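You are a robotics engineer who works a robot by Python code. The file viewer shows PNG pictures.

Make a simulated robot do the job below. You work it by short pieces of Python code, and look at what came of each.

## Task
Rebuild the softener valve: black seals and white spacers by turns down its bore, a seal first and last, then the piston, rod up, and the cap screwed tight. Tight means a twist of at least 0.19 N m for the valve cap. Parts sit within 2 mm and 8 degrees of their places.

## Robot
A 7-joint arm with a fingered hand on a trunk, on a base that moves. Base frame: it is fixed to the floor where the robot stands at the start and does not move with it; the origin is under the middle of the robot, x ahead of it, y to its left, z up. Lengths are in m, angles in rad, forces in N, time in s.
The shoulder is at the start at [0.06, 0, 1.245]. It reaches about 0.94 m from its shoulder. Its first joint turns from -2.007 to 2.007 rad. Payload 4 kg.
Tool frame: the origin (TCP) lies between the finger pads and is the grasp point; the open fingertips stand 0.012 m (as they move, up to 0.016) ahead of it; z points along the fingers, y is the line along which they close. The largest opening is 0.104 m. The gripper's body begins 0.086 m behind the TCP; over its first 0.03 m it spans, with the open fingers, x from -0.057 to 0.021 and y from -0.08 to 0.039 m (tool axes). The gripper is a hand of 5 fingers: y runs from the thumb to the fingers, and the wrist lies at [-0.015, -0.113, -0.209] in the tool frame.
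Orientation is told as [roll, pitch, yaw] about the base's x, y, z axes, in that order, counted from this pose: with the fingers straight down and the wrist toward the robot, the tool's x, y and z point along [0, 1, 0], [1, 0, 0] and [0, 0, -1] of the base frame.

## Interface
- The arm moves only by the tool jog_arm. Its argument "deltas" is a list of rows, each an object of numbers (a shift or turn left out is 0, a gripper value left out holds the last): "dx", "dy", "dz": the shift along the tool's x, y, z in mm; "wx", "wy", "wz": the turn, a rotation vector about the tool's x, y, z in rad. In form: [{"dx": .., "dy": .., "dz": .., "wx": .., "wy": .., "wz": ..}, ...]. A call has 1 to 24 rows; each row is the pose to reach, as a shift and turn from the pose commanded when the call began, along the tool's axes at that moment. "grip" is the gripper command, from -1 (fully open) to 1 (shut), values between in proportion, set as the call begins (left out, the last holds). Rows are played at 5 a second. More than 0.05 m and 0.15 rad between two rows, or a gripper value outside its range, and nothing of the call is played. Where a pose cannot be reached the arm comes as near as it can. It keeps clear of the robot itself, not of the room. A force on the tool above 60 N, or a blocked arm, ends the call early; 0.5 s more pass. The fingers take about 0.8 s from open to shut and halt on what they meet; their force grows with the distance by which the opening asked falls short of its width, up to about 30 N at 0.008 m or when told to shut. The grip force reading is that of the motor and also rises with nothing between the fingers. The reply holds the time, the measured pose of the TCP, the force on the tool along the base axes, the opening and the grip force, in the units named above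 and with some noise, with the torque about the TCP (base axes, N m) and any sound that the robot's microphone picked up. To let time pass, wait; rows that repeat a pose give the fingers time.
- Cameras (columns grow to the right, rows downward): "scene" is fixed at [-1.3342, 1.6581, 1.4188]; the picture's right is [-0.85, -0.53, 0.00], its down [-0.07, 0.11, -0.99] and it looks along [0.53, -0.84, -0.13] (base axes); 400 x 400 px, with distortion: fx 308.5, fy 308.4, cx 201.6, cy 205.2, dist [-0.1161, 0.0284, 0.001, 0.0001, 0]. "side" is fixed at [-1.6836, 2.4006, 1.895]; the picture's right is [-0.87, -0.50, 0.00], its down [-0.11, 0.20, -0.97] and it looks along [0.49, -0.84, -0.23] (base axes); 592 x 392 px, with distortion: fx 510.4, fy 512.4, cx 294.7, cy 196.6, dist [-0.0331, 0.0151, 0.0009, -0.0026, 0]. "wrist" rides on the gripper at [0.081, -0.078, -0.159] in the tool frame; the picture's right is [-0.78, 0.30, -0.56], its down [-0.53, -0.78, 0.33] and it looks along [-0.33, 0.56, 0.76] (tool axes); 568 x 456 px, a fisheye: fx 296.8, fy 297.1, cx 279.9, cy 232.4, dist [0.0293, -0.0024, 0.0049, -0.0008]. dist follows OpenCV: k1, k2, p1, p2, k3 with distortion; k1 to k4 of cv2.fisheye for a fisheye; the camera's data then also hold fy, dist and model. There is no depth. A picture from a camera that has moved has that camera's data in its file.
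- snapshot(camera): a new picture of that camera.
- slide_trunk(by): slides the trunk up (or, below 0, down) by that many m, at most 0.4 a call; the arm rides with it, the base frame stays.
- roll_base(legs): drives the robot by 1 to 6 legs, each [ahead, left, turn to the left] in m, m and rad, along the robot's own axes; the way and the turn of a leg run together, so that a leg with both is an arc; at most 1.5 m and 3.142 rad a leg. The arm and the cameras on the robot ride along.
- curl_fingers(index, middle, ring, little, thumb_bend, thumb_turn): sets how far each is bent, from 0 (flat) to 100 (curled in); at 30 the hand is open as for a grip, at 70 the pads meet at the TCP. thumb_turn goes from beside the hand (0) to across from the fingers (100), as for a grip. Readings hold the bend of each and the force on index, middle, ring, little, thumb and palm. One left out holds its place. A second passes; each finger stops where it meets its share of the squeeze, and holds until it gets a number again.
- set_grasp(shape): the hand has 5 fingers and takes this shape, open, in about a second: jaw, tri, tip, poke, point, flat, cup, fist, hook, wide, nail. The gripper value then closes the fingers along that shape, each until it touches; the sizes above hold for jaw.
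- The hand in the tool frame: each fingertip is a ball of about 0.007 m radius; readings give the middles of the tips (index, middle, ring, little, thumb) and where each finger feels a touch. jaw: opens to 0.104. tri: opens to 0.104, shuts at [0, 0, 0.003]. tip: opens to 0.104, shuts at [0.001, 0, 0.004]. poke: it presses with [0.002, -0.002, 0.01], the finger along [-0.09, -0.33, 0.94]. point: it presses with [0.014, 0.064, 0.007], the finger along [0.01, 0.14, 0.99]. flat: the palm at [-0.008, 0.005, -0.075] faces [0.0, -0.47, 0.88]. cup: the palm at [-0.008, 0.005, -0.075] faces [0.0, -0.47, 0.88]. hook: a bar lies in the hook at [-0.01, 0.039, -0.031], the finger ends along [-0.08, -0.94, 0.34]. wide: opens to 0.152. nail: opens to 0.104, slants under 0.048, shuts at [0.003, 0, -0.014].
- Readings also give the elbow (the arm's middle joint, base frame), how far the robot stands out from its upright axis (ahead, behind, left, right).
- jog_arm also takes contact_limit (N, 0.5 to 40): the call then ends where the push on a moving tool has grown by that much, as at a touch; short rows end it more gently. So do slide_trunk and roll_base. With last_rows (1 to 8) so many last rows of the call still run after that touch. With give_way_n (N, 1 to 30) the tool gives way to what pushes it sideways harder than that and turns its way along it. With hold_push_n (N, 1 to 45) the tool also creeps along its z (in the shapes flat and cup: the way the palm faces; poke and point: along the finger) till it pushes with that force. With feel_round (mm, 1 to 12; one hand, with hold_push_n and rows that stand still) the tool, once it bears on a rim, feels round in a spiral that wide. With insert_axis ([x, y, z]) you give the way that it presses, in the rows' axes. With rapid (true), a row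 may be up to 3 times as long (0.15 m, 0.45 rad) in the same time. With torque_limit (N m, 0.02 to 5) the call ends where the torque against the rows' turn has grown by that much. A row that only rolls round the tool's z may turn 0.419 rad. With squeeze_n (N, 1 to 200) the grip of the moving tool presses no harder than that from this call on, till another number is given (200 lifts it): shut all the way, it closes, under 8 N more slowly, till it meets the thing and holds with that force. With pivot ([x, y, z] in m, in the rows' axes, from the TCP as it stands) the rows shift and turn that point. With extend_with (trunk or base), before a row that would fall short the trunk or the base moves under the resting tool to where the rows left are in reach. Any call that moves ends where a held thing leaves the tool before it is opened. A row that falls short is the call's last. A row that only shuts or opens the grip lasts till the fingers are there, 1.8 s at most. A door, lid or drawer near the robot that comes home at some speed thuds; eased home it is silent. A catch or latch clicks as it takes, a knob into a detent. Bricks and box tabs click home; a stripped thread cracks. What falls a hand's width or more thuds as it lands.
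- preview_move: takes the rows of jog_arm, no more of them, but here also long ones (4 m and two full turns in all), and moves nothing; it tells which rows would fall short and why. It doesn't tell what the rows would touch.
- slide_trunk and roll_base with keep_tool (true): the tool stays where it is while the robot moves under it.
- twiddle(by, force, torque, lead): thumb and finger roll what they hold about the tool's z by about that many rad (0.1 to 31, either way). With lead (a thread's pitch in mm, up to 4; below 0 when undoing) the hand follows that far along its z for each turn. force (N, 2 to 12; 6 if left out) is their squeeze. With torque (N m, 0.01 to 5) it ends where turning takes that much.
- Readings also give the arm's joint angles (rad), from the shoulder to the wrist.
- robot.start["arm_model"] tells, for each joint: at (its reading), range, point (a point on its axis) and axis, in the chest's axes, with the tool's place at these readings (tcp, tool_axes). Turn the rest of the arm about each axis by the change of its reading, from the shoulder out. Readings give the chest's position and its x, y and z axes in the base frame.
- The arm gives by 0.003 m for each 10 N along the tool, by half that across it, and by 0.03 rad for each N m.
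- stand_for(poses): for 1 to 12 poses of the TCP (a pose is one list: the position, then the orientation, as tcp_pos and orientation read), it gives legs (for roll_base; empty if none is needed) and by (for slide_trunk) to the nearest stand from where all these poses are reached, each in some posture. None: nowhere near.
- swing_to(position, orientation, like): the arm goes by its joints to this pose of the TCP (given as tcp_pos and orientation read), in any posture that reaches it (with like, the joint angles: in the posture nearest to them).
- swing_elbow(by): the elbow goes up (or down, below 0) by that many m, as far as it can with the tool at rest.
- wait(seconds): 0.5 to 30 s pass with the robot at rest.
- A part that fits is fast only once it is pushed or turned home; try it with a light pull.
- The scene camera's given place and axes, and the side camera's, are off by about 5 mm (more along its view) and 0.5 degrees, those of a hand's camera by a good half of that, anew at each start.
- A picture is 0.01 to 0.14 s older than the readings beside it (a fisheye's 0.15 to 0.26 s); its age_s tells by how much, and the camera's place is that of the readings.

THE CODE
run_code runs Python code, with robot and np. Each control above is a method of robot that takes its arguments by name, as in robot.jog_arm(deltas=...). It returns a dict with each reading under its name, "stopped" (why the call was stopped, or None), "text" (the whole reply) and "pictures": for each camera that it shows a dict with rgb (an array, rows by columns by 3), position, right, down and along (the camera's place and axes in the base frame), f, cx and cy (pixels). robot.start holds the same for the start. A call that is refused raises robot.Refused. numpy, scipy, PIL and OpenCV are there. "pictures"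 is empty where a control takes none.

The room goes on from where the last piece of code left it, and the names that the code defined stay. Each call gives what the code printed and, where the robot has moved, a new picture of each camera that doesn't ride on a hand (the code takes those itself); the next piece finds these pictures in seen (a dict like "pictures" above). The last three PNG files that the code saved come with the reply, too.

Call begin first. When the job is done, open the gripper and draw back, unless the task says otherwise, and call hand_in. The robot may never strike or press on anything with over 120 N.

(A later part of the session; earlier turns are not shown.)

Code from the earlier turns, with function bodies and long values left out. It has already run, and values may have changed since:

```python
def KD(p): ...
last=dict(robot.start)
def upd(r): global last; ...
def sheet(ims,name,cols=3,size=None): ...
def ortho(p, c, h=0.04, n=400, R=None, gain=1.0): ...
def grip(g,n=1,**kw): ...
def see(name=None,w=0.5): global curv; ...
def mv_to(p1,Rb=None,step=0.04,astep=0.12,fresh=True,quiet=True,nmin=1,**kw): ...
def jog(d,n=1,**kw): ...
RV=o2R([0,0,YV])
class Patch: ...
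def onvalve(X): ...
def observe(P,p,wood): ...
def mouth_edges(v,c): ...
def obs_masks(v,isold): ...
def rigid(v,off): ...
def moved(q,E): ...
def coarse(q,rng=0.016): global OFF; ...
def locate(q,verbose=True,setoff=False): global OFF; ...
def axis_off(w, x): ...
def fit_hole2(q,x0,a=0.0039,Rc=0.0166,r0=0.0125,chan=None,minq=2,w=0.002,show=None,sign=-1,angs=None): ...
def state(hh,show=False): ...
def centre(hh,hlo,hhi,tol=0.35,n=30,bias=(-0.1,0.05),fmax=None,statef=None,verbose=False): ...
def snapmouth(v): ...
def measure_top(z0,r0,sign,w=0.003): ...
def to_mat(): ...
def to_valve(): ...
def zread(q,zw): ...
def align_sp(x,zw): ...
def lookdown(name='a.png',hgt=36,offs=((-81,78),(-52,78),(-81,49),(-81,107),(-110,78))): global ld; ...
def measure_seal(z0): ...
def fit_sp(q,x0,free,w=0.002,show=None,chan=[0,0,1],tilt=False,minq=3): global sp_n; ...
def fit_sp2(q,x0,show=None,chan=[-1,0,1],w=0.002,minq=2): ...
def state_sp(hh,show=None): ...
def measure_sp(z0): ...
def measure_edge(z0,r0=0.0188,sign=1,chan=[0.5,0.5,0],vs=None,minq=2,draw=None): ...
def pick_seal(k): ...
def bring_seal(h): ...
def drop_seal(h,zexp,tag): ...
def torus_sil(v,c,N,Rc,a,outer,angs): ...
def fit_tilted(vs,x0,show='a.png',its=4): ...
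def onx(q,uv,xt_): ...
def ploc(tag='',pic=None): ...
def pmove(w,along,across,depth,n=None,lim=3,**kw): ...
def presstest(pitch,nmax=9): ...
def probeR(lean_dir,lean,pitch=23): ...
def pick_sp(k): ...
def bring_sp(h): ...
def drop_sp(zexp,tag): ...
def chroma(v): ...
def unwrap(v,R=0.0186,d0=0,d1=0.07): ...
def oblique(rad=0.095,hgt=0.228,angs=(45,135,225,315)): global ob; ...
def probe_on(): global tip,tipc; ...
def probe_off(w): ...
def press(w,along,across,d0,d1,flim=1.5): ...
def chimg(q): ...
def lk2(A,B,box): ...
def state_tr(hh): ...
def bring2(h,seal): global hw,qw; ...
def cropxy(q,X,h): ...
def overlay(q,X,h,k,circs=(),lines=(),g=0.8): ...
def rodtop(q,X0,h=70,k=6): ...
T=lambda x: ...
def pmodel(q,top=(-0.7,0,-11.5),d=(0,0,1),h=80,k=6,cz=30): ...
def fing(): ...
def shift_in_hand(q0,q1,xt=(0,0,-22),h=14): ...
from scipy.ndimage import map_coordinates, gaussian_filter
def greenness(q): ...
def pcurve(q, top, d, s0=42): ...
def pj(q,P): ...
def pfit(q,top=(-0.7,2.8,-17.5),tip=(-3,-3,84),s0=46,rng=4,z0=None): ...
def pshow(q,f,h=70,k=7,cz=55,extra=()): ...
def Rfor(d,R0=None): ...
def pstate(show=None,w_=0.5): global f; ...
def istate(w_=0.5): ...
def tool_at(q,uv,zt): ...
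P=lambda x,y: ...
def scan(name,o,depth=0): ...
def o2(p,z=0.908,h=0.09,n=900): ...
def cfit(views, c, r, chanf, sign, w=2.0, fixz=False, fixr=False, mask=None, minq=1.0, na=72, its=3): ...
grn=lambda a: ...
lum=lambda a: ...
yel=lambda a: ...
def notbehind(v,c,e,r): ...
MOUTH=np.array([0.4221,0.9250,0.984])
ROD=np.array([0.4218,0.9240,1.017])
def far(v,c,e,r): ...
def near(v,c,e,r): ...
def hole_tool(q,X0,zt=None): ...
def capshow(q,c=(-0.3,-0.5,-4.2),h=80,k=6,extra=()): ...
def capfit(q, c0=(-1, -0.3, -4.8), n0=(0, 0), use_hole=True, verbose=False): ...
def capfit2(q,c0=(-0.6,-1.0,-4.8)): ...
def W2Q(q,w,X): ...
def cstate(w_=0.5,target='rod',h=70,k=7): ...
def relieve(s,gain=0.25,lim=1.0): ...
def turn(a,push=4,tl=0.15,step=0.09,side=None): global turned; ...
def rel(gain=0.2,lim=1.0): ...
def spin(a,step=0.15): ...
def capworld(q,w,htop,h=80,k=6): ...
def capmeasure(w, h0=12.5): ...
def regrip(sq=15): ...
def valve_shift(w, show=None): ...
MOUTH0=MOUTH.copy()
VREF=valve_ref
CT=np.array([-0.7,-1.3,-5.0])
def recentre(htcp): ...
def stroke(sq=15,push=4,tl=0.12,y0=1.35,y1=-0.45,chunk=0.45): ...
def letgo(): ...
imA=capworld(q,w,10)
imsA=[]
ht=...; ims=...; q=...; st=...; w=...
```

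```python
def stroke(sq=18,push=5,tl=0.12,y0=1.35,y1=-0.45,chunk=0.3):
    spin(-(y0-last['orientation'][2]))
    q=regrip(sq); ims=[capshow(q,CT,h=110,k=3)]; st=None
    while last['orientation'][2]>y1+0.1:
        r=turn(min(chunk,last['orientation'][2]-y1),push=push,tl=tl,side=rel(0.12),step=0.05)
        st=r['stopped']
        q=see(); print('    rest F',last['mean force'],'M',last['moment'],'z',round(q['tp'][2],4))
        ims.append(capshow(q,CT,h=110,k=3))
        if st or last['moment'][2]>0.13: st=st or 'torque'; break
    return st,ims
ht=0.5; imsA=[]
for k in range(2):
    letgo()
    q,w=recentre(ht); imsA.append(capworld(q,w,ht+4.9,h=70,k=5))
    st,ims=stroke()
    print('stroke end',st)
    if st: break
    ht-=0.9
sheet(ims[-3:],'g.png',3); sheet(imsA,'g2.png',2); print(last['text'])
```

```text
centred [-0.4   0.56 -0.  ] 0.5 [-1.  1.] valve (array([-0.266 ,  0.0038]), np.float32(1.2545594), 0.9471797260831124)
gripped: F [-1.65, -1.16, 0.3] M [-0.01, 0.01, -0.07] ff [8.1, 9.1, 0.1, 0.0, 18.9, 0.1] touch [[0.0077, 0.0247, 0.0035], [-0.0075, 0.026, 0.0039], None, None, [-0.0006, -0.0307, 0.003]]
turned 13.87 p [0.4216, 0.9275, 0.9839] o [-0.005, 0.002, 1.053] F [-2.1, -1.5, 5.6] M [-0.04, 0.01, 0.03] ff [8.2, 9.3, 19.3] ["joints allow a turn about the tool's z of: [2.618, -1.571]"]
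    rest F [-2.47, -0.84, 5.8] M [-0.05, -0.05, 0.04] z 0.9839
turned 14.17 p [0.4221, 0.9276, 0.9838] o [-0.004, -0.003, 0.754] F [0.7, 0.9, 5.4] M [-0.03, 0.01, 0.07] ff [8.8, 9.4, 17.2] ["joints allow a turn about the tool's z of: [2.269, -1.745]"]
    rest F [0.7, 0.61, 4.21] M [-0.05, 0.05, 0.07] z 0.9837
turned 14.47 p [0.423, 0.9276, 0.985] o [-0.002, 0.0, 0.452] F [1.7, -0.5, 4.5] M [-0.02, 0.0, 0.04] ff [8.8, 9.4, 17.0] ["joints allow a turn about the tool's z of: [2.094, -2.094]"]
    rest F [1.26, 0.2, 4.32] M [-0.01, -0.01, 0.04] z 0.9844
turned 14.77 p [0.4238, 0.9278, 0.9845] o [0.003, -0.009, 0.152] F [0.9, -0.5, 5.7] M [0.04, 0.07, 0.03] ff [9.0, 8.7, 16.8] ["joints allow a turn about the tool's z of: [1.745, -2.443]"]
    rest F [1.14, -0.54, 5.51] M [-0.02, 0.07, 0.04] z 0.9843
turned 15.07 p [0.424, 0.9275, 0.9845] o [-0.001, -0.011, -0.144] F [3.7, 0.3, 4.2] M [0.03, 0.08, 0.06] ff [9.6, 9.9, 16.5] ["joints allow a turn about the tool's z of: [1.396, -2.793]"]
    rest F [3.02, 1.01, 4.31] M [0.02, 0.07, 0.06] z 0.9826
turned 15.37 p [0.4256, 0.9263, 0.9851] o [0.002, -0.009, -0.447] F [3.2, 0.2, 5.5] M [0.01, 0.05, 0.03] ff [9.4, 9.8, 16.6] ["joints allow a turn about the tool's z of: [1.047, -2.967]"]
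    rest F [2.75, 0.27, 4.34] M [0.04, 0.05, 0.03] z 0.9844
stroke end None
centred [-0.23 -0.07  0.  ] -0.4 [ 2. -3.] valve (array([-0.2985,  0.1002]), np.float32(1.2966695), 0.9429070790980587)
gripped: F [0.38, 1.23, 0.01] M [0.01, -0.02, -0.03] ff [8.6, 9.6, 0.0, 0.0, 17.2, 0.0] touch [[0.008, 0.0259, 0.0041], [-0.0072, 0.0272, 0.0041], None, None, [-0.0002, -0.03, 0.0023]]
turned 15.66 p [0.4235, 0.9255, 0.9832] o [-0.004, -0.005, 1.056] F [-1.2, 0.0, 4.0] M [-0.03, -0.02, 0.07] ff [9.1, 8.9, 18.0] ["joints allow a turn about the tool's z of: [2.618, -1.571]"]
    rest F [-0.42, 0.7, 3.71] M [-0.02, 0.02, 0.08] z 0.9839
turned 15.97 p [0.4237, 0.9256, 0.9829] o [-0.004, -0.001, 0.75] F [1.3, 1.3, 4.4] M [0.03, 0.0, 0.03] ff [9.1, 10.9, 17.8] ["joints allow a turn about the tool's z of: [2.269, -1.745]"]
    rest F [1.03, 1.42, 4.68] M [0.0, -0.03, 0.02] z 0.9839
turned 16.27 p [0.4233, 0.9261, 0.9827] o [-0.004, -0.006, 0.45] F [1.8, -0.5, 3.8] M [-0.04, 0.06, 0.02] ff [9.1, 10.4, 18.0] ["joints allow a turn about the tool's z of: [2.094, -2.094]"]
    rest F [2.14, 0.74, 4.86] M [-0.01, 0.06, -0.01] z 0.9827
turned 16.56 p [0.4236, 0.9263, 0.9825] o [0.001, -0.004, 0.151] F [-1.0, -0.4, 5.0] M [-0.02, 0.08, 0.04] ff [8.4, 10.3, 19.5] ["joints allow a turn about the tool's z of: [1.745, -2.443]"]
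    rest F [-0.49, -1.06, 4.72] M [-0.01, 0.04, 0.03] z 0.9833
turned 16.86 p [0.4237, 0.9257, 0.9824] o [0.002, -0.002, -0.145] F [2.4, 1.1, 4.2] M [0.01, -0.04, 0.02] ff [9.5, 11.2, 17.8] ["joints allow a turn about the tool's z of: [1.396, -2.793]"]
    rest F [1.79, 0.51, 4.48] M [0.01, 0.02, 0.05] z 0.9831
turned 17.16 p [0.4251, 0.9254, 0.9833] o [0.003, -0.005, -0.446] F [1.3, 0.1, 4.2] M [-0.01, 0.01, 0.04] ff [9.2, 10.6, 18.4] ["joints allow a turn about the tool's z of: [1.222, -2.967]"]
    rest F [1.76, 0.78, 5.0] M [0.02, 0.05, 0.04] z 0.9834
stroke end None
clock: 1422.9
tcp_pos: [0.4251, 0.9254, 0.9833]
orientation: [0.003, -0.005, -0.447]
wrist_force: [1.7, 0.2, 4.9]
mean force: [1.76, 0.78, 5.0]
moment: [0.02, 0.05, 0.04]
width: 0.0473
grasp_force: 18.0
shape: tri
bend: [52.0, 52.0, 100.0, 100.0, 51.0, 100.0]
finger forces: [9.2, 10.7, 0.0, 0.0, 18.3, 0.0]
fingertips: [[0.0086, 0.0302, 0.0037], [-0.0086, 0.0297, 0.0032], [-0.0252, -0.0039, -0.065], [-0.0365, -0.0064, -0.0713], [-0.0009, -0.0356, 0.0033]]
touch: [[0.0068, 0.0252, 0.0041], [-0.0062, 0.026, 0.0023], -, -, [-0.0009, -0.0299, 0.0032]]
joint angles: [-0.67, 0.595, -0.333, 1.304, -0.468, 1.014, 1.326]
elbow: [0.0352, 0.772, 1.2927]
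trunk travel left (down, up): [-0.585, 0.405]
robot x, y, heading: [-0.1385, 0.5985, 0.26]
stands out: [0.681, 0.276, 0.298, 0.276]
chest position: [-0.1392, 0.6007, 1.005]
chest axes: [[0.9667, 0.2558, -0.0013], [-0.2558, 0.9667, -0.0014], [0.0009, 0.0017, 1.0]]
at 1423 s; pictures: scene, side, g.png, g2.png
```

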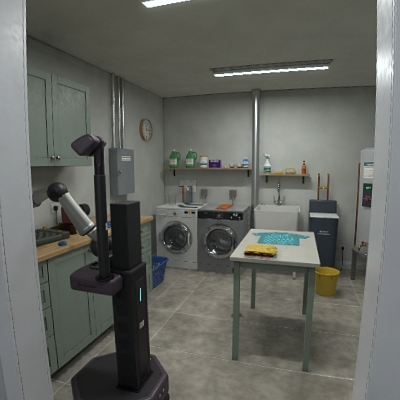

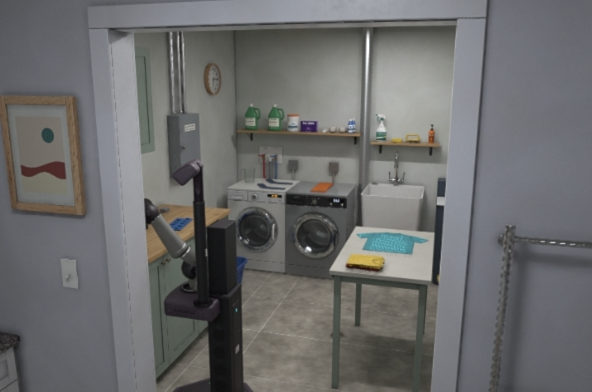

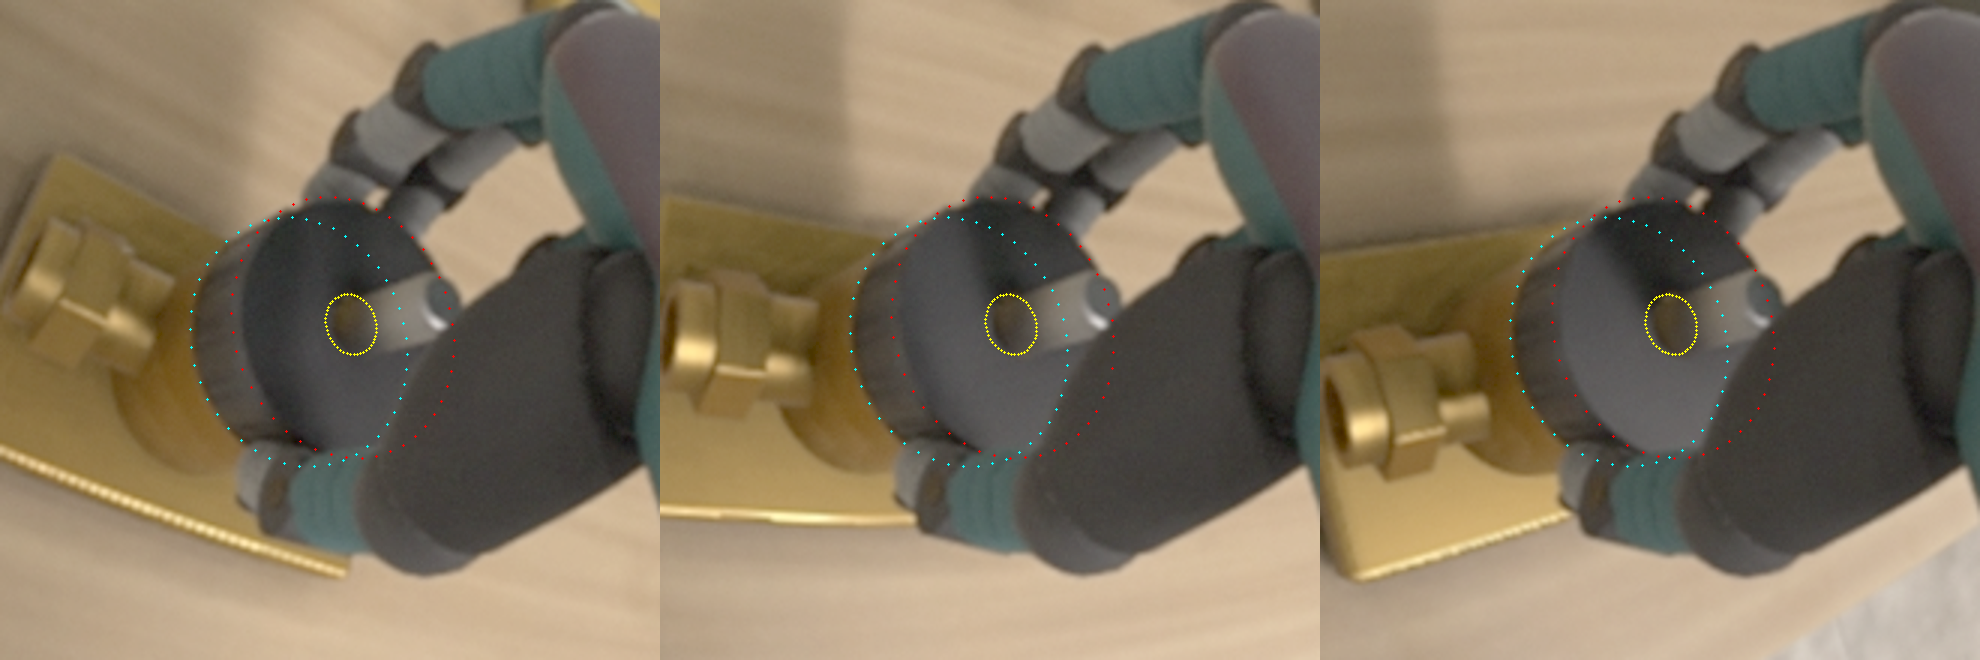

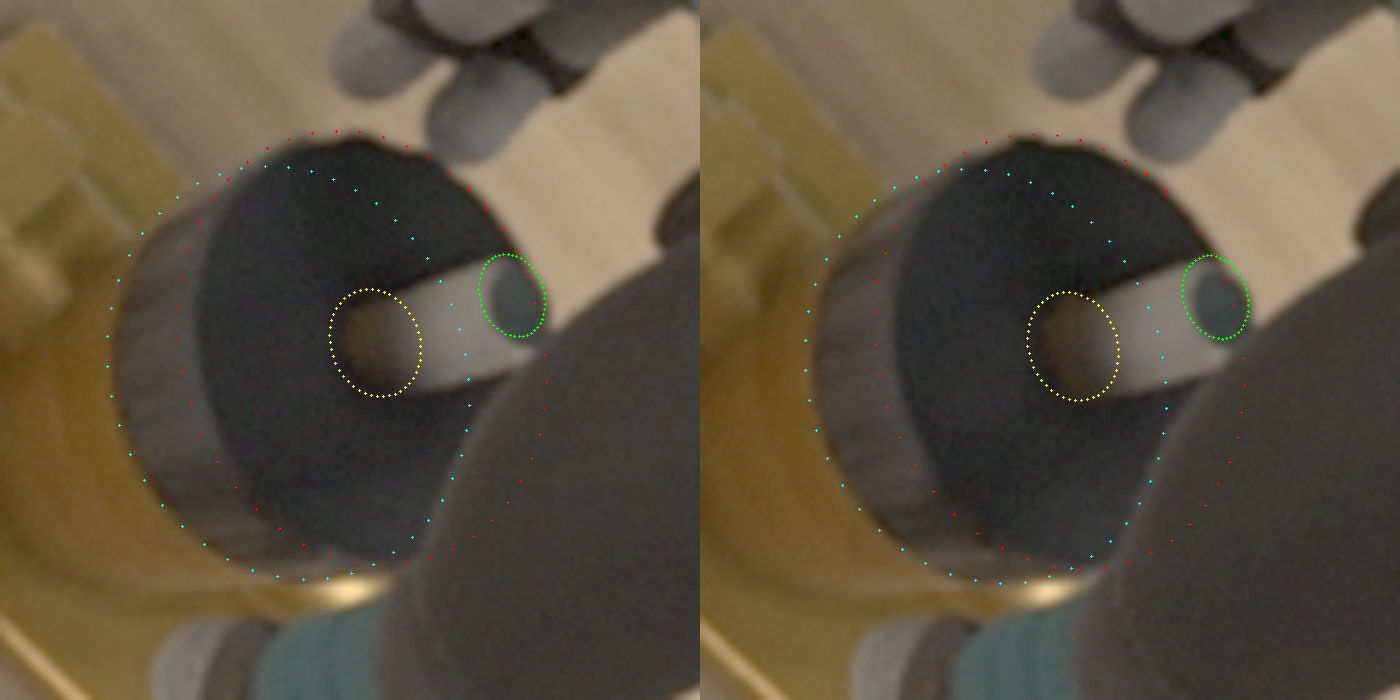

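```python
ht=-1.0; imsA=[]
letgo()
q,w=recentre(ht); imsA.append(capworld(q,w,3.8,h=70,k=6))
st,ims=stroke()
print('stroke end',st)
sheet(ims[-3:],'g.png',3); sheet(imsA,'g2.png',1); print(last['text'])
```

```text
centred [-1.52 -0.9  -0.01] -0.8 [-5.  1.] valve (array([-2.2363, -0.5074]), np.float32(3.3034325), 0.9032524740162194)
gripped: F [0.44, 0.19, -0.01] M [-0.06, -0.02, 0.02] ff [8.5, 8.7, 0.0, 0.0, 16.9, 0.0] touch [[0.0068, 0.0281, 0.0041], [-0.008, 0.0282, 0.0037], None, None, [-0.001, -0.0287, 0.0022]]
turned 17.45 p [0.4225, 0.9249, 0.9834] o [-0.001, 0.001, 1.052] F [-1.2, -1.7, 3.3] M [-0.01, 0.06, 0.04] ff [8.7, 8.6, 18.4] ["joints allow a turn about the tool's z of: [2.618, -1.571]"]
    rest F [-1.06, -1.16, 4.32] M [-0.06, 0.0, 0.03] z 0.9829
turned 17.75 p [0.423, 0.9247, 0.9833] o [0.0, 0.001, 0.748] F [-1.0, -2.0, 4.1] M [0.0, 0.04, 0.05] ff [8.8, 8.3, 18.7] ["joints allow a turn about the tool's z of: [2.269, -1.745]"]
    rest F [-0.47, -1.89, 3.77] M [0.0, 0.01, 0.06] z 0.9833
turned 18.05 p [0.4228, 0.9249, 0.983] o [0.003, 0.0, 0.448] F [-2.3, -0.4, 4.7] M [-0.02, 0.04, 0.07] ff [8.9, 8.6, 19.1] ["joints allow a turn about the tool's z of: [2.094, -2.094]"]
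    rest F [-2.86, -0.38, 5.71] M [-0.01, 0.09, 0.07] z 0.9832
turned 18.35 p [0.4228, 0.925, 0.9829] o [0.0, 0.0, 0.15] F [-0.8, -0.6, 4.5] M [0.05, 0.03, 0.06] ff [8.9, 9.0, 18.8] ["joints allow a turn about the tool's z of: [1.745, -2.443]"]
    rest F [-1.6, -1.15, 5.52] M [-0.01, 0.08, 0.07] z 0.9829
turned 18.55 p [0.4227, 0.9247, 0.9831] o [0.002, 0.0, -0.052] F [-1.1, 0.4, 1.1] M [0.01, 0.07, 0.12] ff [9.4, 8.2, 18.1] ["joints allow a turn about the tool's z of: [1.571, -2.618]", 'stopped in row 5: the torque grew by the amount asked; the commanded pose is now the measured one']
    rest F [-1.16, -0.36, 1.26] M [0.02, 0.09, 0.19] z 0.9828
stroke end stopped in row 5: the torque grew by the amount asked; the commanded pose is now the measured one
clock: 1448.2
tcp_pos: [0.4227, 0.9246, 0.9832]
orientation: [0.002, -0.003, -0.049]
wrist_force: [-1.5, 0.1, 0.5]
mean force: [-1.16, -0.36, 1.26]
moment: [0.02, 0.09, 0.19]
width: 0.0489
grasp_force: 18.0
shape: tri
bend: [51.0, 51.0, 100.0, 100.0, 51.0, 100.0]
finger forces: [9.5, 8.1, 0.0, 0.0, 18.0, 0.0]
fingertips: [[0.0086, 0.0316, 0.0044], [-0.0081, 0.0319, 0.0033], [-0.0251, -0.0039, -0.0654], [-0.0366, -0.0052, -0.0706], [0.0, -0.0345, 0.0026]]
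touch: [[0.0074, 0.0272, 0.0044], [-0.0075, 0.0273, 0.004], -, -, [0.0004, -0.0287, 0.0034]]
joint angles: [-0.564, 0.492, -0.239, 1.443, -0.422, 0.742, 0.934]
elbow: [0.0328, 0.7358, 1.3119]
trunk travel left (down, up): [-0.585, 0.405]
robot x, y, heading: [-0.1386, 0.5984, 0.26]
stands out: [0.69, 0.276, 0.276, 0.276]
chest position: [-0.1385, 0.5997, 1.004]
chest axes: [[0.9667, 0.2558, -0.0013], [-0.2558, 0.9667, -0.0013], [0.0009, 0.0015, 1.0]]
at 1448 s; pictures: scene, side, g.png, g2.png
```

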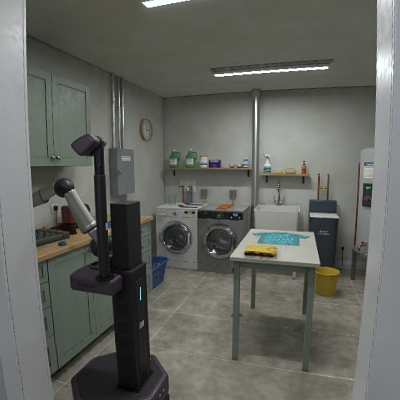

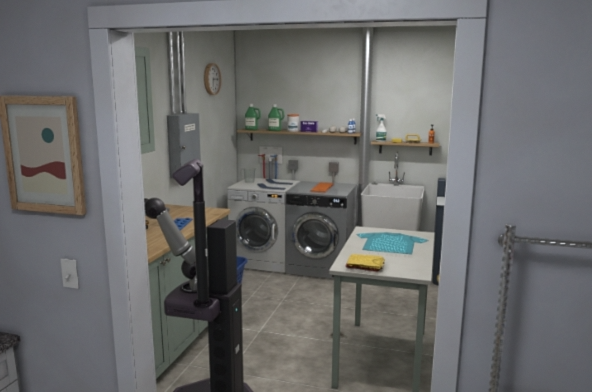

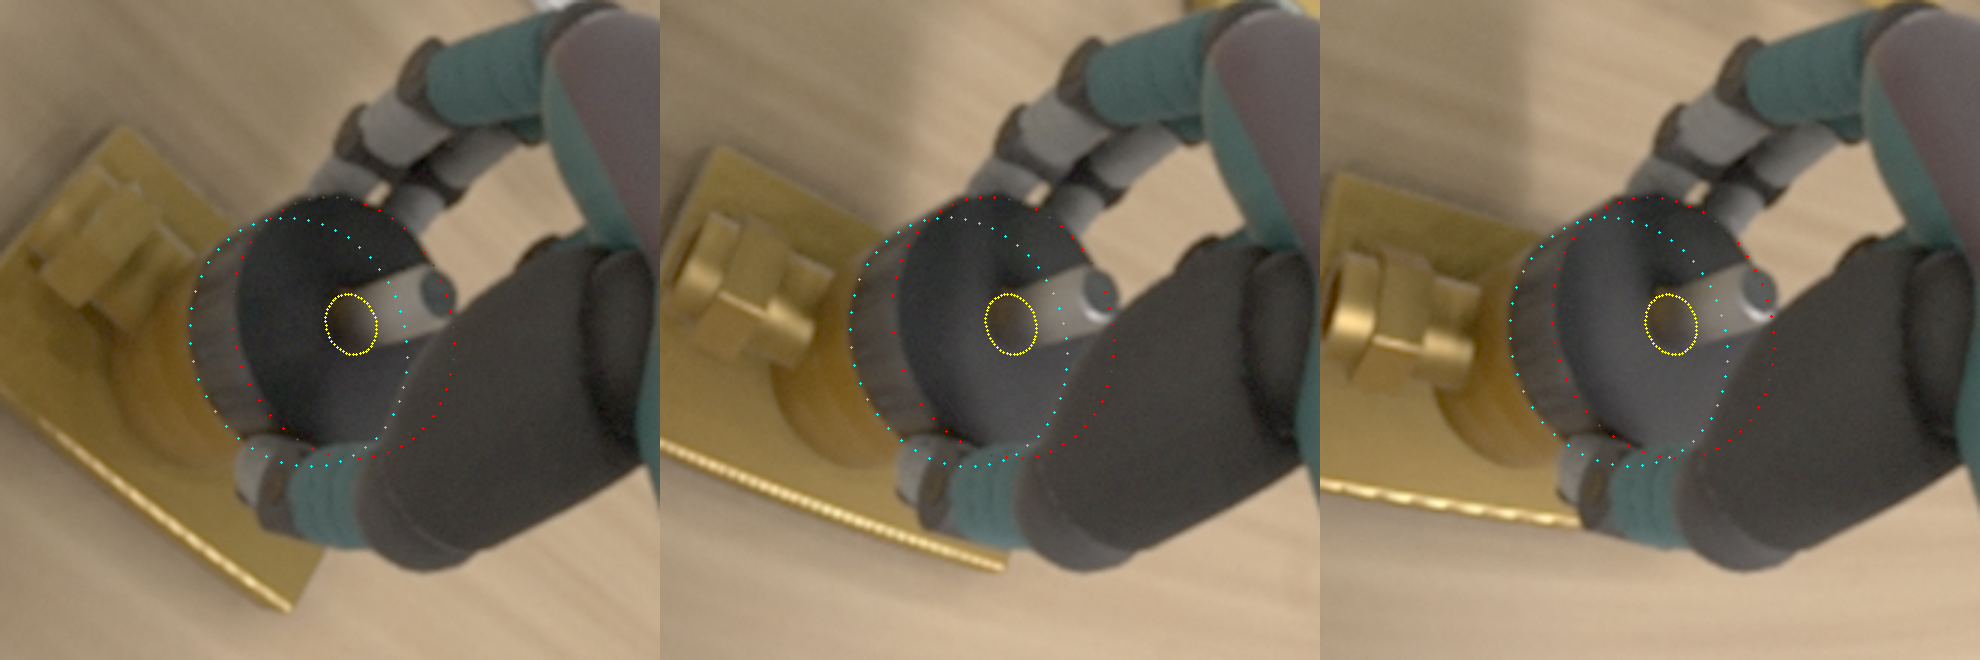

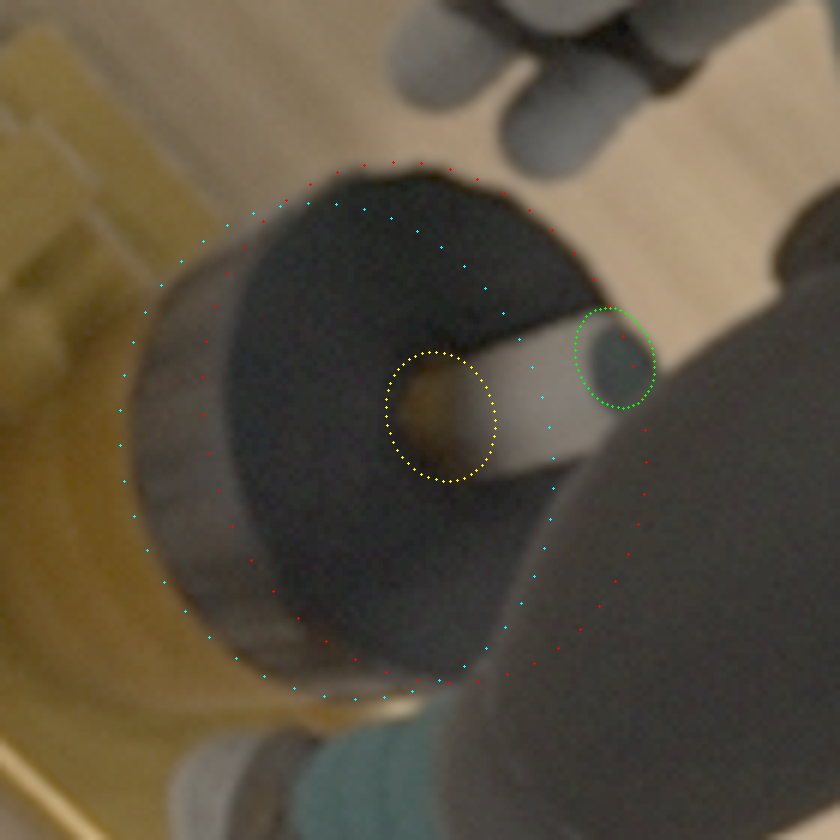

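```python
def mz(n=6):
    M=[];Y=[];F=[]
    for i in range(n):
        r=robot.wait(seconds=0.5); upd(r); M.append(r['moment']); Y.append(r['orientation'][2]); F.append(r['mean force'])
        if 'sound' in r['text'] or 'heard' in r['text']: print(r['text'])
    return np.mean(M,0),np.std(M,0)[2],np.mean(Y),np.mean(F,0)
def plate_angle(q):
    # direction of the plate's bright front edge on the plate plane, base frame
    cz=np.array([MOUTH0[0],MOUTH0[1],0.908]); n=450; h=0.09
    A=np.asarray(ortho(q,cz,h,n)).astype(float); L=gaussian_filter(A[...,0]+A[...,1]-1.5*A[...,2],1.0)
    xs=np.arange(125,300,4); ys=[]
    for x in xs:
        yc=int(356-(x-103)*0.255); seg=L[yc-18:yc+19,x]; k=np.argmax(seg); ww=np.clip(seg-0.85*seg[k],0,None)
        ys.append(yc-18+(np.arange(37)*ww).sum()/ww.sum())
    p=np.polyfit(xs,ys,1); return round(float(np.degrees(np.arctan(-p[0]))),2),round(float(np.std(np.polyval(p,xs)-ys)),2)
print('ref plate',plate_angle(VREF))
print(mz()); q=see(); print('plate',plate_angle(q))
r=robot.jog_arm(deltas=[dict(dz=0.0)]*8,hold_push_n=10); upd(r)
M,sd,y,F=mz(); print(M,sd,y,F)
log=[]
for i in range(8):
    r=turn(0.035,push=10,tl=0.12,step=0.012)
    M,sd,y,F=mz(5); q=see(); print('   Mz %.3f +-%.3f yaw %.3f'%(M[2],sd,y),'F',np.round(F,1),'plate',plate_angle(q))
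    log.append((y,M[2]))
    if M[2]>0.265: break
capshow(q,CT,h=110,k=4).save('g.png')
```

```text
ref plate (13.28, 0.31)
(array([0.0033, 0.055 , 0.175 ]), np.float64(0.02986078811194819), np.float64(-0.047999999999999994), array([-1.31  , -0.5417,  1.12  ]))
plate (13.33, 0.4)
[-0.0033  0.0467  0.155 ] 0.04232808366400099 -0.04883333333333333 [-2.3967 -0.9917 10.2817]
turned 18.59 p [0.4233, 0.9245, 0.9826] o [0.005, -0.008, -0.084] F [-2.2, -1.3, 9.6] M [0.0, 0.06, 0.24] ff [9.0, 8.4, 19.0] ["joints allow a turn about the tool's z of: [1.571, -2.618]"]
   Mz 0.234 +-0.008 yaw -0.086 F [-2.2 -1.7  9.6] plate (13.35, 0.49)
turned 18.62 p [0.4233, 0.9243, 0.9824] o [0.003, -0.007, -0.117] F [0.3, -0.7, 9.3] M [-0.02, 0.07, 0.25] ff [10.5, 8.4, 18.2] ["joints allow a turn about the tool's z of: [1.396, -2.793]"]
   Mz 0.232 +-0.016 yaw -0.119 F [ 0.3 -0.9  9.1] plate (13.12, 0.55)
turned 18.65 p [0.4236, 0.9253, 0.982] o [0.007, -0.011, -0.15] F [0.1, 0.1, 10.6] M [-0.01, 0.1, 0.25] ff [10.4, 8.4, 18.5] ["joints allow a turn about the tool's z of: [1.396, -2.793]"]
   Mz 0.280 +-0.009 yaw -0.150 F [-0.1 -1.3 10.1] plate (12.73, 1.92)
at 1470 s; pictures: scene, side, g.png
```

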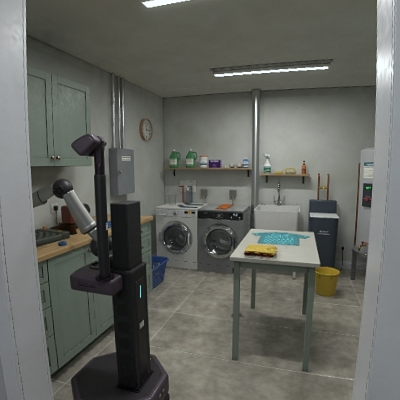

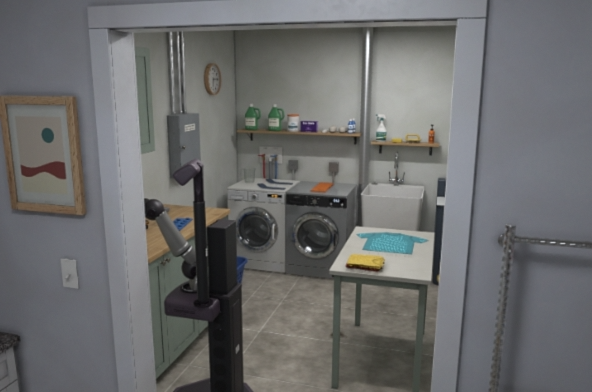

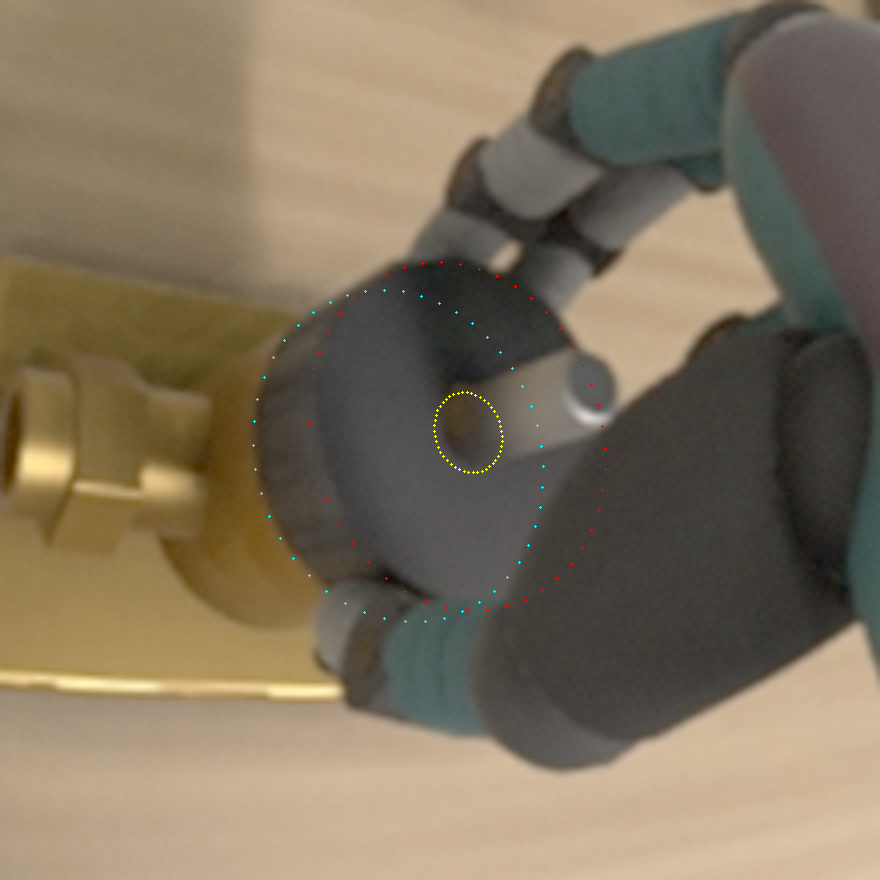

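```python
for i in range(3):
    r=turn(0.03,push=10,tl=0.12,step=0.01)
    M,sd,y,F=mz(8); q=see(); print('   Mz %.3f +-%.3f yaw %.3f'%(M[2],sd,y),'F',np.round(F,1),'plate',plate_angle(q))
    log.append((y,M[2]))
    if M[2]>0.305: break
print(last['text'])
capshow(q,CT,h=110,k=4).save('g.png')
```

```text
turned 18.68 p [0.4238, 0.9251, 0.9819] o [0.007, -0.007, -0.179] F [-0.9, -0.8, 10.5] M [-0.01, 0.07, 0.3] ff [10.4, 7.9, 18.3] ["joints allow a turn about the tool's z of: [1.396, -2.793]"]
   Mz 0.296 +-0.024 yaw -0.179 F [-0.6 -0.8 10.5] plate (12.51, 2.04)
turned 18.71 p [0.4239, 0.9252, 0.9819] o [0.003, -0.002, -0.209] F [-0.7, -2.2, 9.2] M [0.03, 0.04, 0.31] ff [10.1, 8.1, 18.6] ["joints allow a turn about the tool's z of: [1.396, -2.793]"]
   Mz 0.307 +-0.020 yaw -0.211 F [-1.1 -2.2  9.5] plate (11.89, 2.76)
clock: 1480.9
tcp_pos: [0.4239, 0.9253, 0.9819]
orientation: [0.003, -0.002, -0.211]
wrist_force: [-1.1, -1.7, 9.3]
mean force: [-1.19, -2.18, 9.48]
moment: [0.0, 0.09, 0.33]
width: 0.0481
grasp_force: 18.3
shape: tri
bend: [52.0, 52.0, 100.0, 100.0, 55.0, 100.0]
finger forces: [9.7, 8.1, 0.0, 0.1, 18.5, 0.0]
fingertips: [[0.0096, 0.0303, 0.0037], [-0.0085, 0.0313, 0.003], [-0.0251, -0.0039, -0.0654], [-0.0366, -0.0052, -0.0706], [0.0012, -0.035, 0.0039]]
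touch: [[0.0074, 0.0278, 0.0037], [-0.0079, 0.0255, 0.0029], -, -, [0.0017, -0.0302, 0.0032]]
joint angles: [-0.632, 0.536, -0.304, 1.396, -0.447, 0.838, 1.108]
elbow: [0.029, 0.7514, 1.3065]
trunk travel left (down, up): [-0.585, 0.405]
robot x, y, heading: [-0.1386, 0.5985, 0.26]
stands out: [0.686, 0.276, 0.276, 0.276]
chest position: [-0.1377, 0.5994, 1.0061]
chest axes: [[0.9667, 0.2558, -0.0005], [-0.2558, 0.9667, -0.0009], [0.0003, 0.001, 1.0]]
at 1481 s; pictures: scene, side, g.png
```

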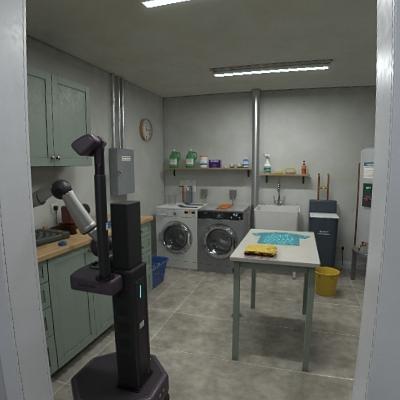

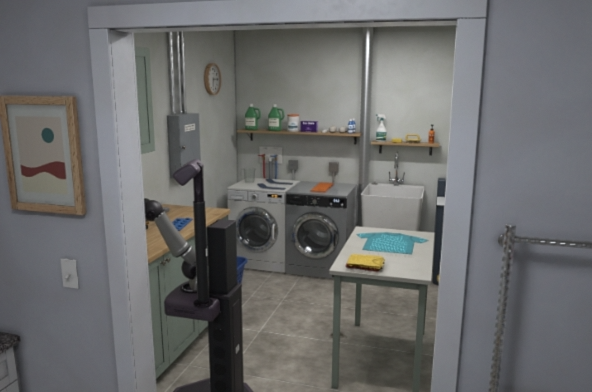

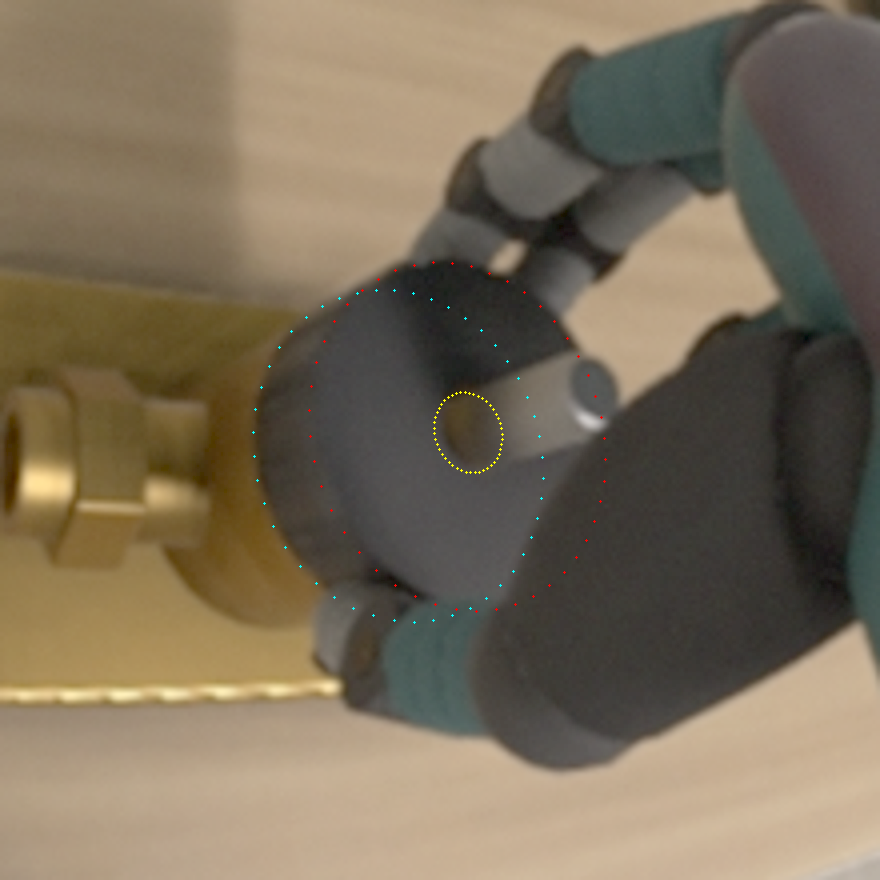

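```python
jog([0,0,-3.5],n=3)
print(mz(3))
grip(-0.45,5)
print('zero',mz(10))
spin(-(0.55-last['orientation'][2]))
q,w=recentre(-1.0)
print('plate',plate_angle(w),plate_angle(VREF))
capworld(q,w,3.5,h=90,k=5).save('g.png')
print(valve_shift(w,'g2.png'))
```

```text
(array([0.0133, 0.06  , 0.27  ]), np.float64(0.04320493798938574), np.float64(-0.211), array([0.43  , 0.6633, 4.07  ]))
zero (array([ 0.001, -0.004, -0.007]), np.float64(0.021931712199461308), np.float64(-0.211), array([0.039, 0.126, 0.044]))
centred [-0.01 -0.06 -0.  ] -1.1 [-2. -1.] valve (array([-2.4761, -0.4557]), np.float32(3.9355745), 0.8797689223204528)
plate (12.01, 1.4) (13.28, 0.31)
(array([-2.4761, -0.4557]), np.float32(3.9355745), 0.8797689223204528)
at 1496 s; pictures: scene, side, g.png, g2.png
```

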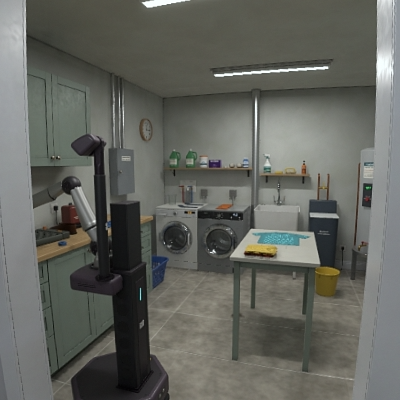

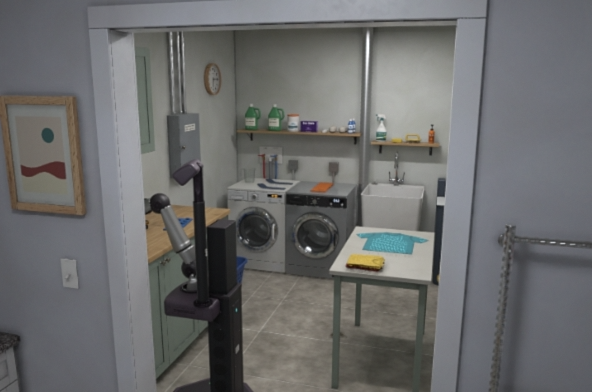

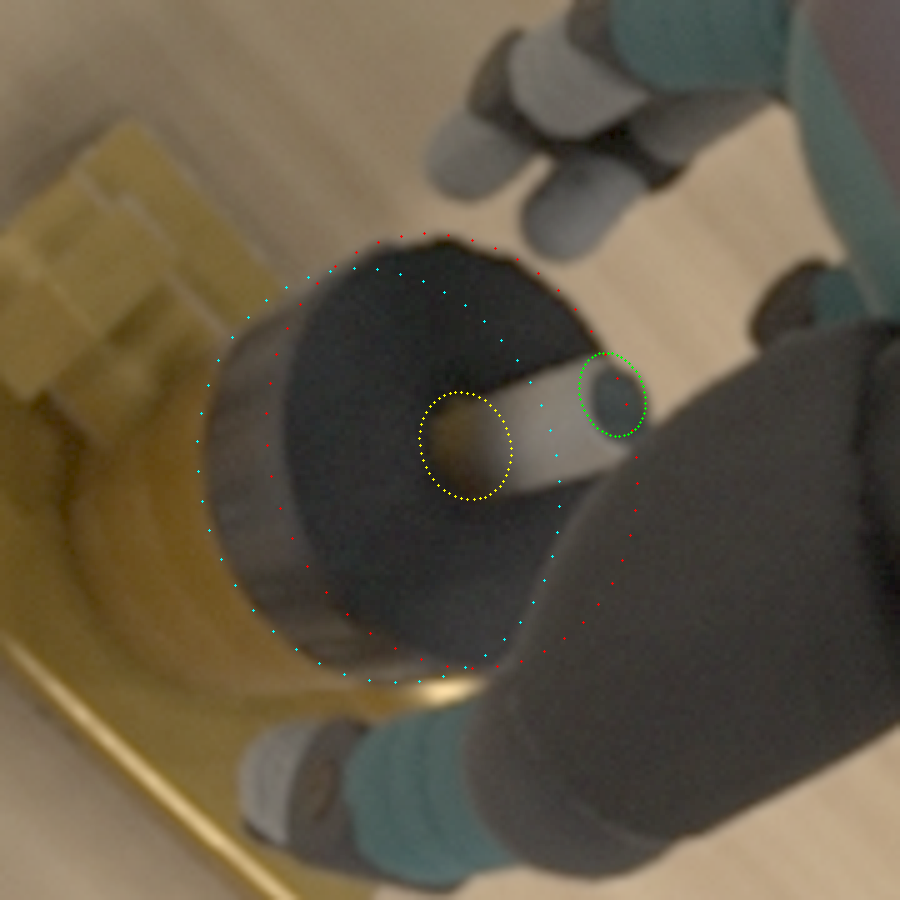

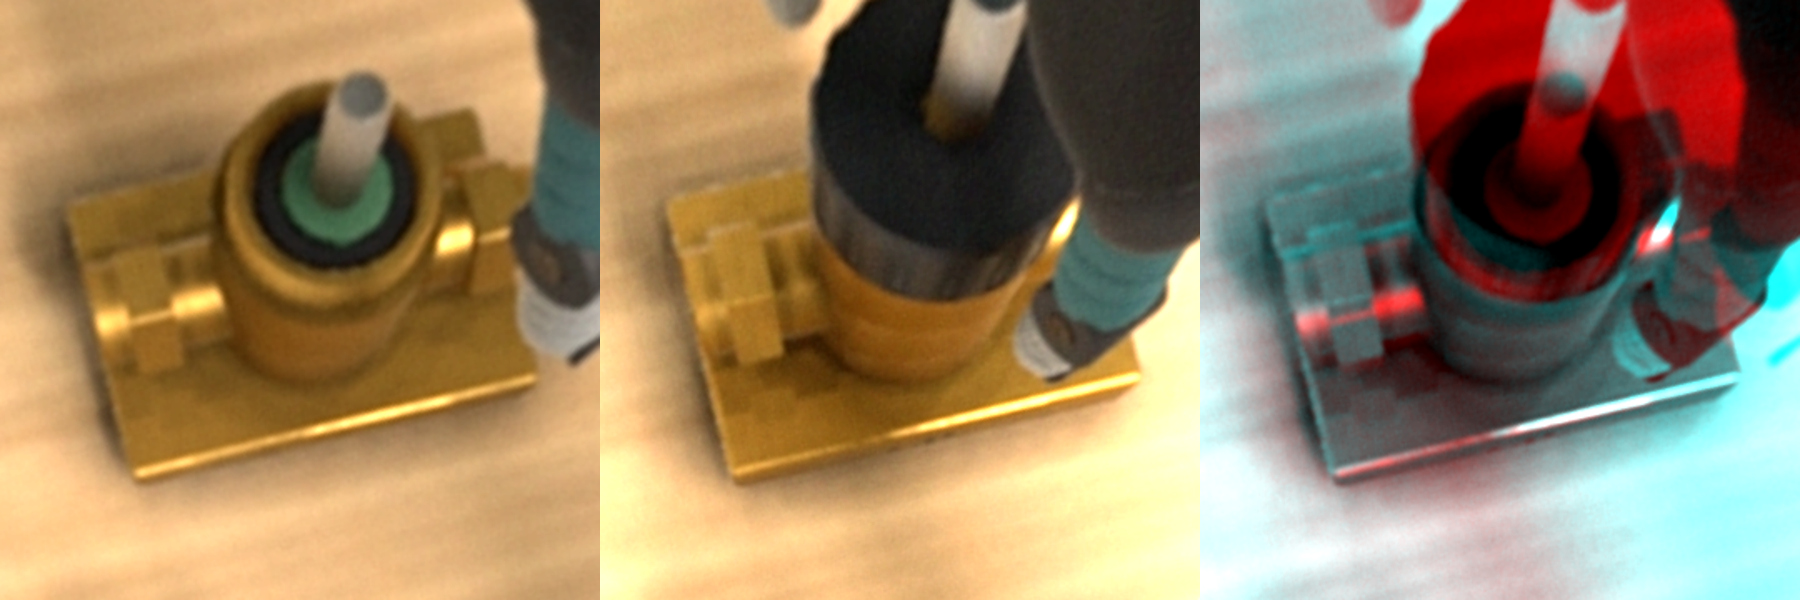

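```python
q=regrip(18)
r=robot.jog_arm(deltas=[dict(dz=0.0)]*8,hold_push_n=9); upd(r)
M,sd,y,F=mz(5); print('start Mz %.3f yaw %.3f'%(M[2],y),F)
for i in range(8):
    r=turn(0.02,push=9,tl=0.25,step=0.01)
    M,sd,y,F=mz(6); print('   Mz %.3f +-%.3f yaw %.3f'%(M[2],sd,y),'F',np.round(F,1))
    if M[2]>0.27: break
```

```text
gripped: F [0.47, 0.43, -0.29] M [-0.03, -0.06, -0.04] ff [8.7, 8.6, 0.0, 0.0, 16.6, 0.0] touch [[0.0077, 0.0262, 0.0042], [-0.0071, 0.027, 0.0038], None, None, [0.0006, -0.028, 0.0027]]
start Mz -0.060 yaw 0.541 [-0.062  0.226  8.568]
turned 18.73 p [0.4233, 0.926, 0.9823] o [0.003, -0.006, 0.523] F [1.1, 0.6, 8.5] M [-0.02, 0.05, 0.08] ff [9.6, 9.9, 18.2] ["joints allow a turn about the tool's z of: [2.094, -2.094]"]
   Mz 0.068 +-0.019 yaw 0.523 F [-0.2  0.5  8.4]
turned 18.74 p [0.4233, 0.9258, 0.9822] o [0.003, -0.008, 0.51] F [0.1, -0.1, 9.3] M [-0.04, 0.03, 0.1] ff [9.9, 8.4, 18.1] ["joints allow a turn about the tool's z of: [2.094, -2.094]"]
   Mz 0.163 +-0.027 yaw 0.512 F [-0.2  0.1  8.4]
turned 18.75 p [0.4232, 0.9261, 0.982] o [0.0, -0.007, 0.495] F [-0.5, 0.1, 8.1] M [-0.05, 0.04, 0.22] ff [10.0, 8.4, 19.0] ["joints allow a turn about the tool's z of: [2.094, -2.094]"]
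   Mz 0.342 +-0.025 yaw 0.494 F [-0.4  0.3  8.6]
at 1515 s; pictures: scene, side
```

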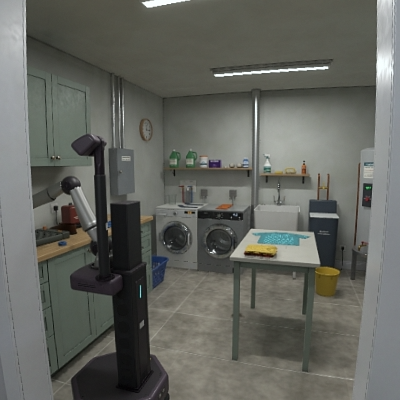

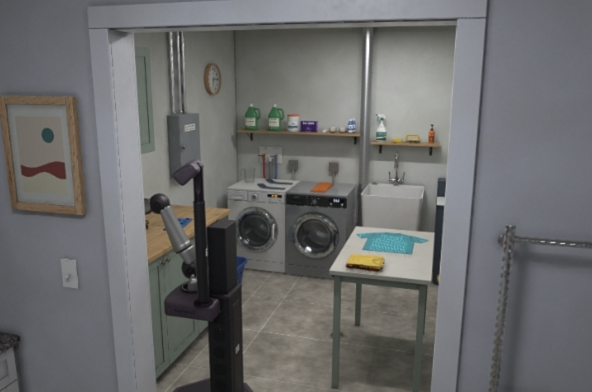

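```python
jog([0,0,-3.0],n=3)
grip(-0.7,5)
q=see(); print(fing())
jog([0,0,-70],n=5,contact_limit=4); print(last['stopped'])
grip(-1.0,3)
fv=[]
for off in [(-81,78,-65),(-30,30,-65),(-60,-20,-65),(35,-30,-60)]:
    mv_to(MOUTH+RV@np.array(off)/1000,RV)
    q=see(); fv.append(locate(q,verbose=False))
sheet([overlay(w,MOUTH,70,5,[(MOUTH+[0,0,0.0035],0.0283,'red'),(MOUTH+[0,0,-0.015],0.029,'cyan'),([MOUTH[0],MOUTH[1],ROD[2]],0.006,'lime')],g=0.55) for w in fv],'g.png',2)
print('cap outer',cfit([fv[0]],MOUTH+[0,0,0.002],28.3,yel,-1,fixz=True,minq=5))
print('rod',cfit([fv[0]],np.array([MOUTH[0],MOUTH[1],1.015]),6,lum,1,fixz=True,minq=5))
print('plate',plate_angle(fv[1]),valve_shift(fv[1]))
```

```text
mean force: [0.52, -0.17, -0.12] | width: 0.0883 | grasp_force: 0.0 | bend: [36.0, 36.0, 95.0, 96.0, 36.0, 98.0] | finger forces: [0.0, 0.0, 0.0, 0.1, 0.0, 0.0] | fingertips: [[0.0092, 0.0508, 0.0041], [-0.0094, 0.0517, 0.0041], [-0.0253, -0.0069, -0.0555], [-0.0357, -0.0075, -0.0621], [0.0001, -0.0515, 0.0032]]
None
cap outer (array([421.6465, 924.9381, 986.    ,  28.9175]), 72, np.float64(0.2607146931285822))
rod (array([ 421.6223,  924.2742, 1015.    ,    6.1693]), 72, np.float64(0.04863454627879804))
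plate (12.09, 2.38) (array([-1.0499,  1.1808]), np.float32(0.040860992), 0.9515500804467398)
at 1541 s; pictures: scene, side, g.png
```

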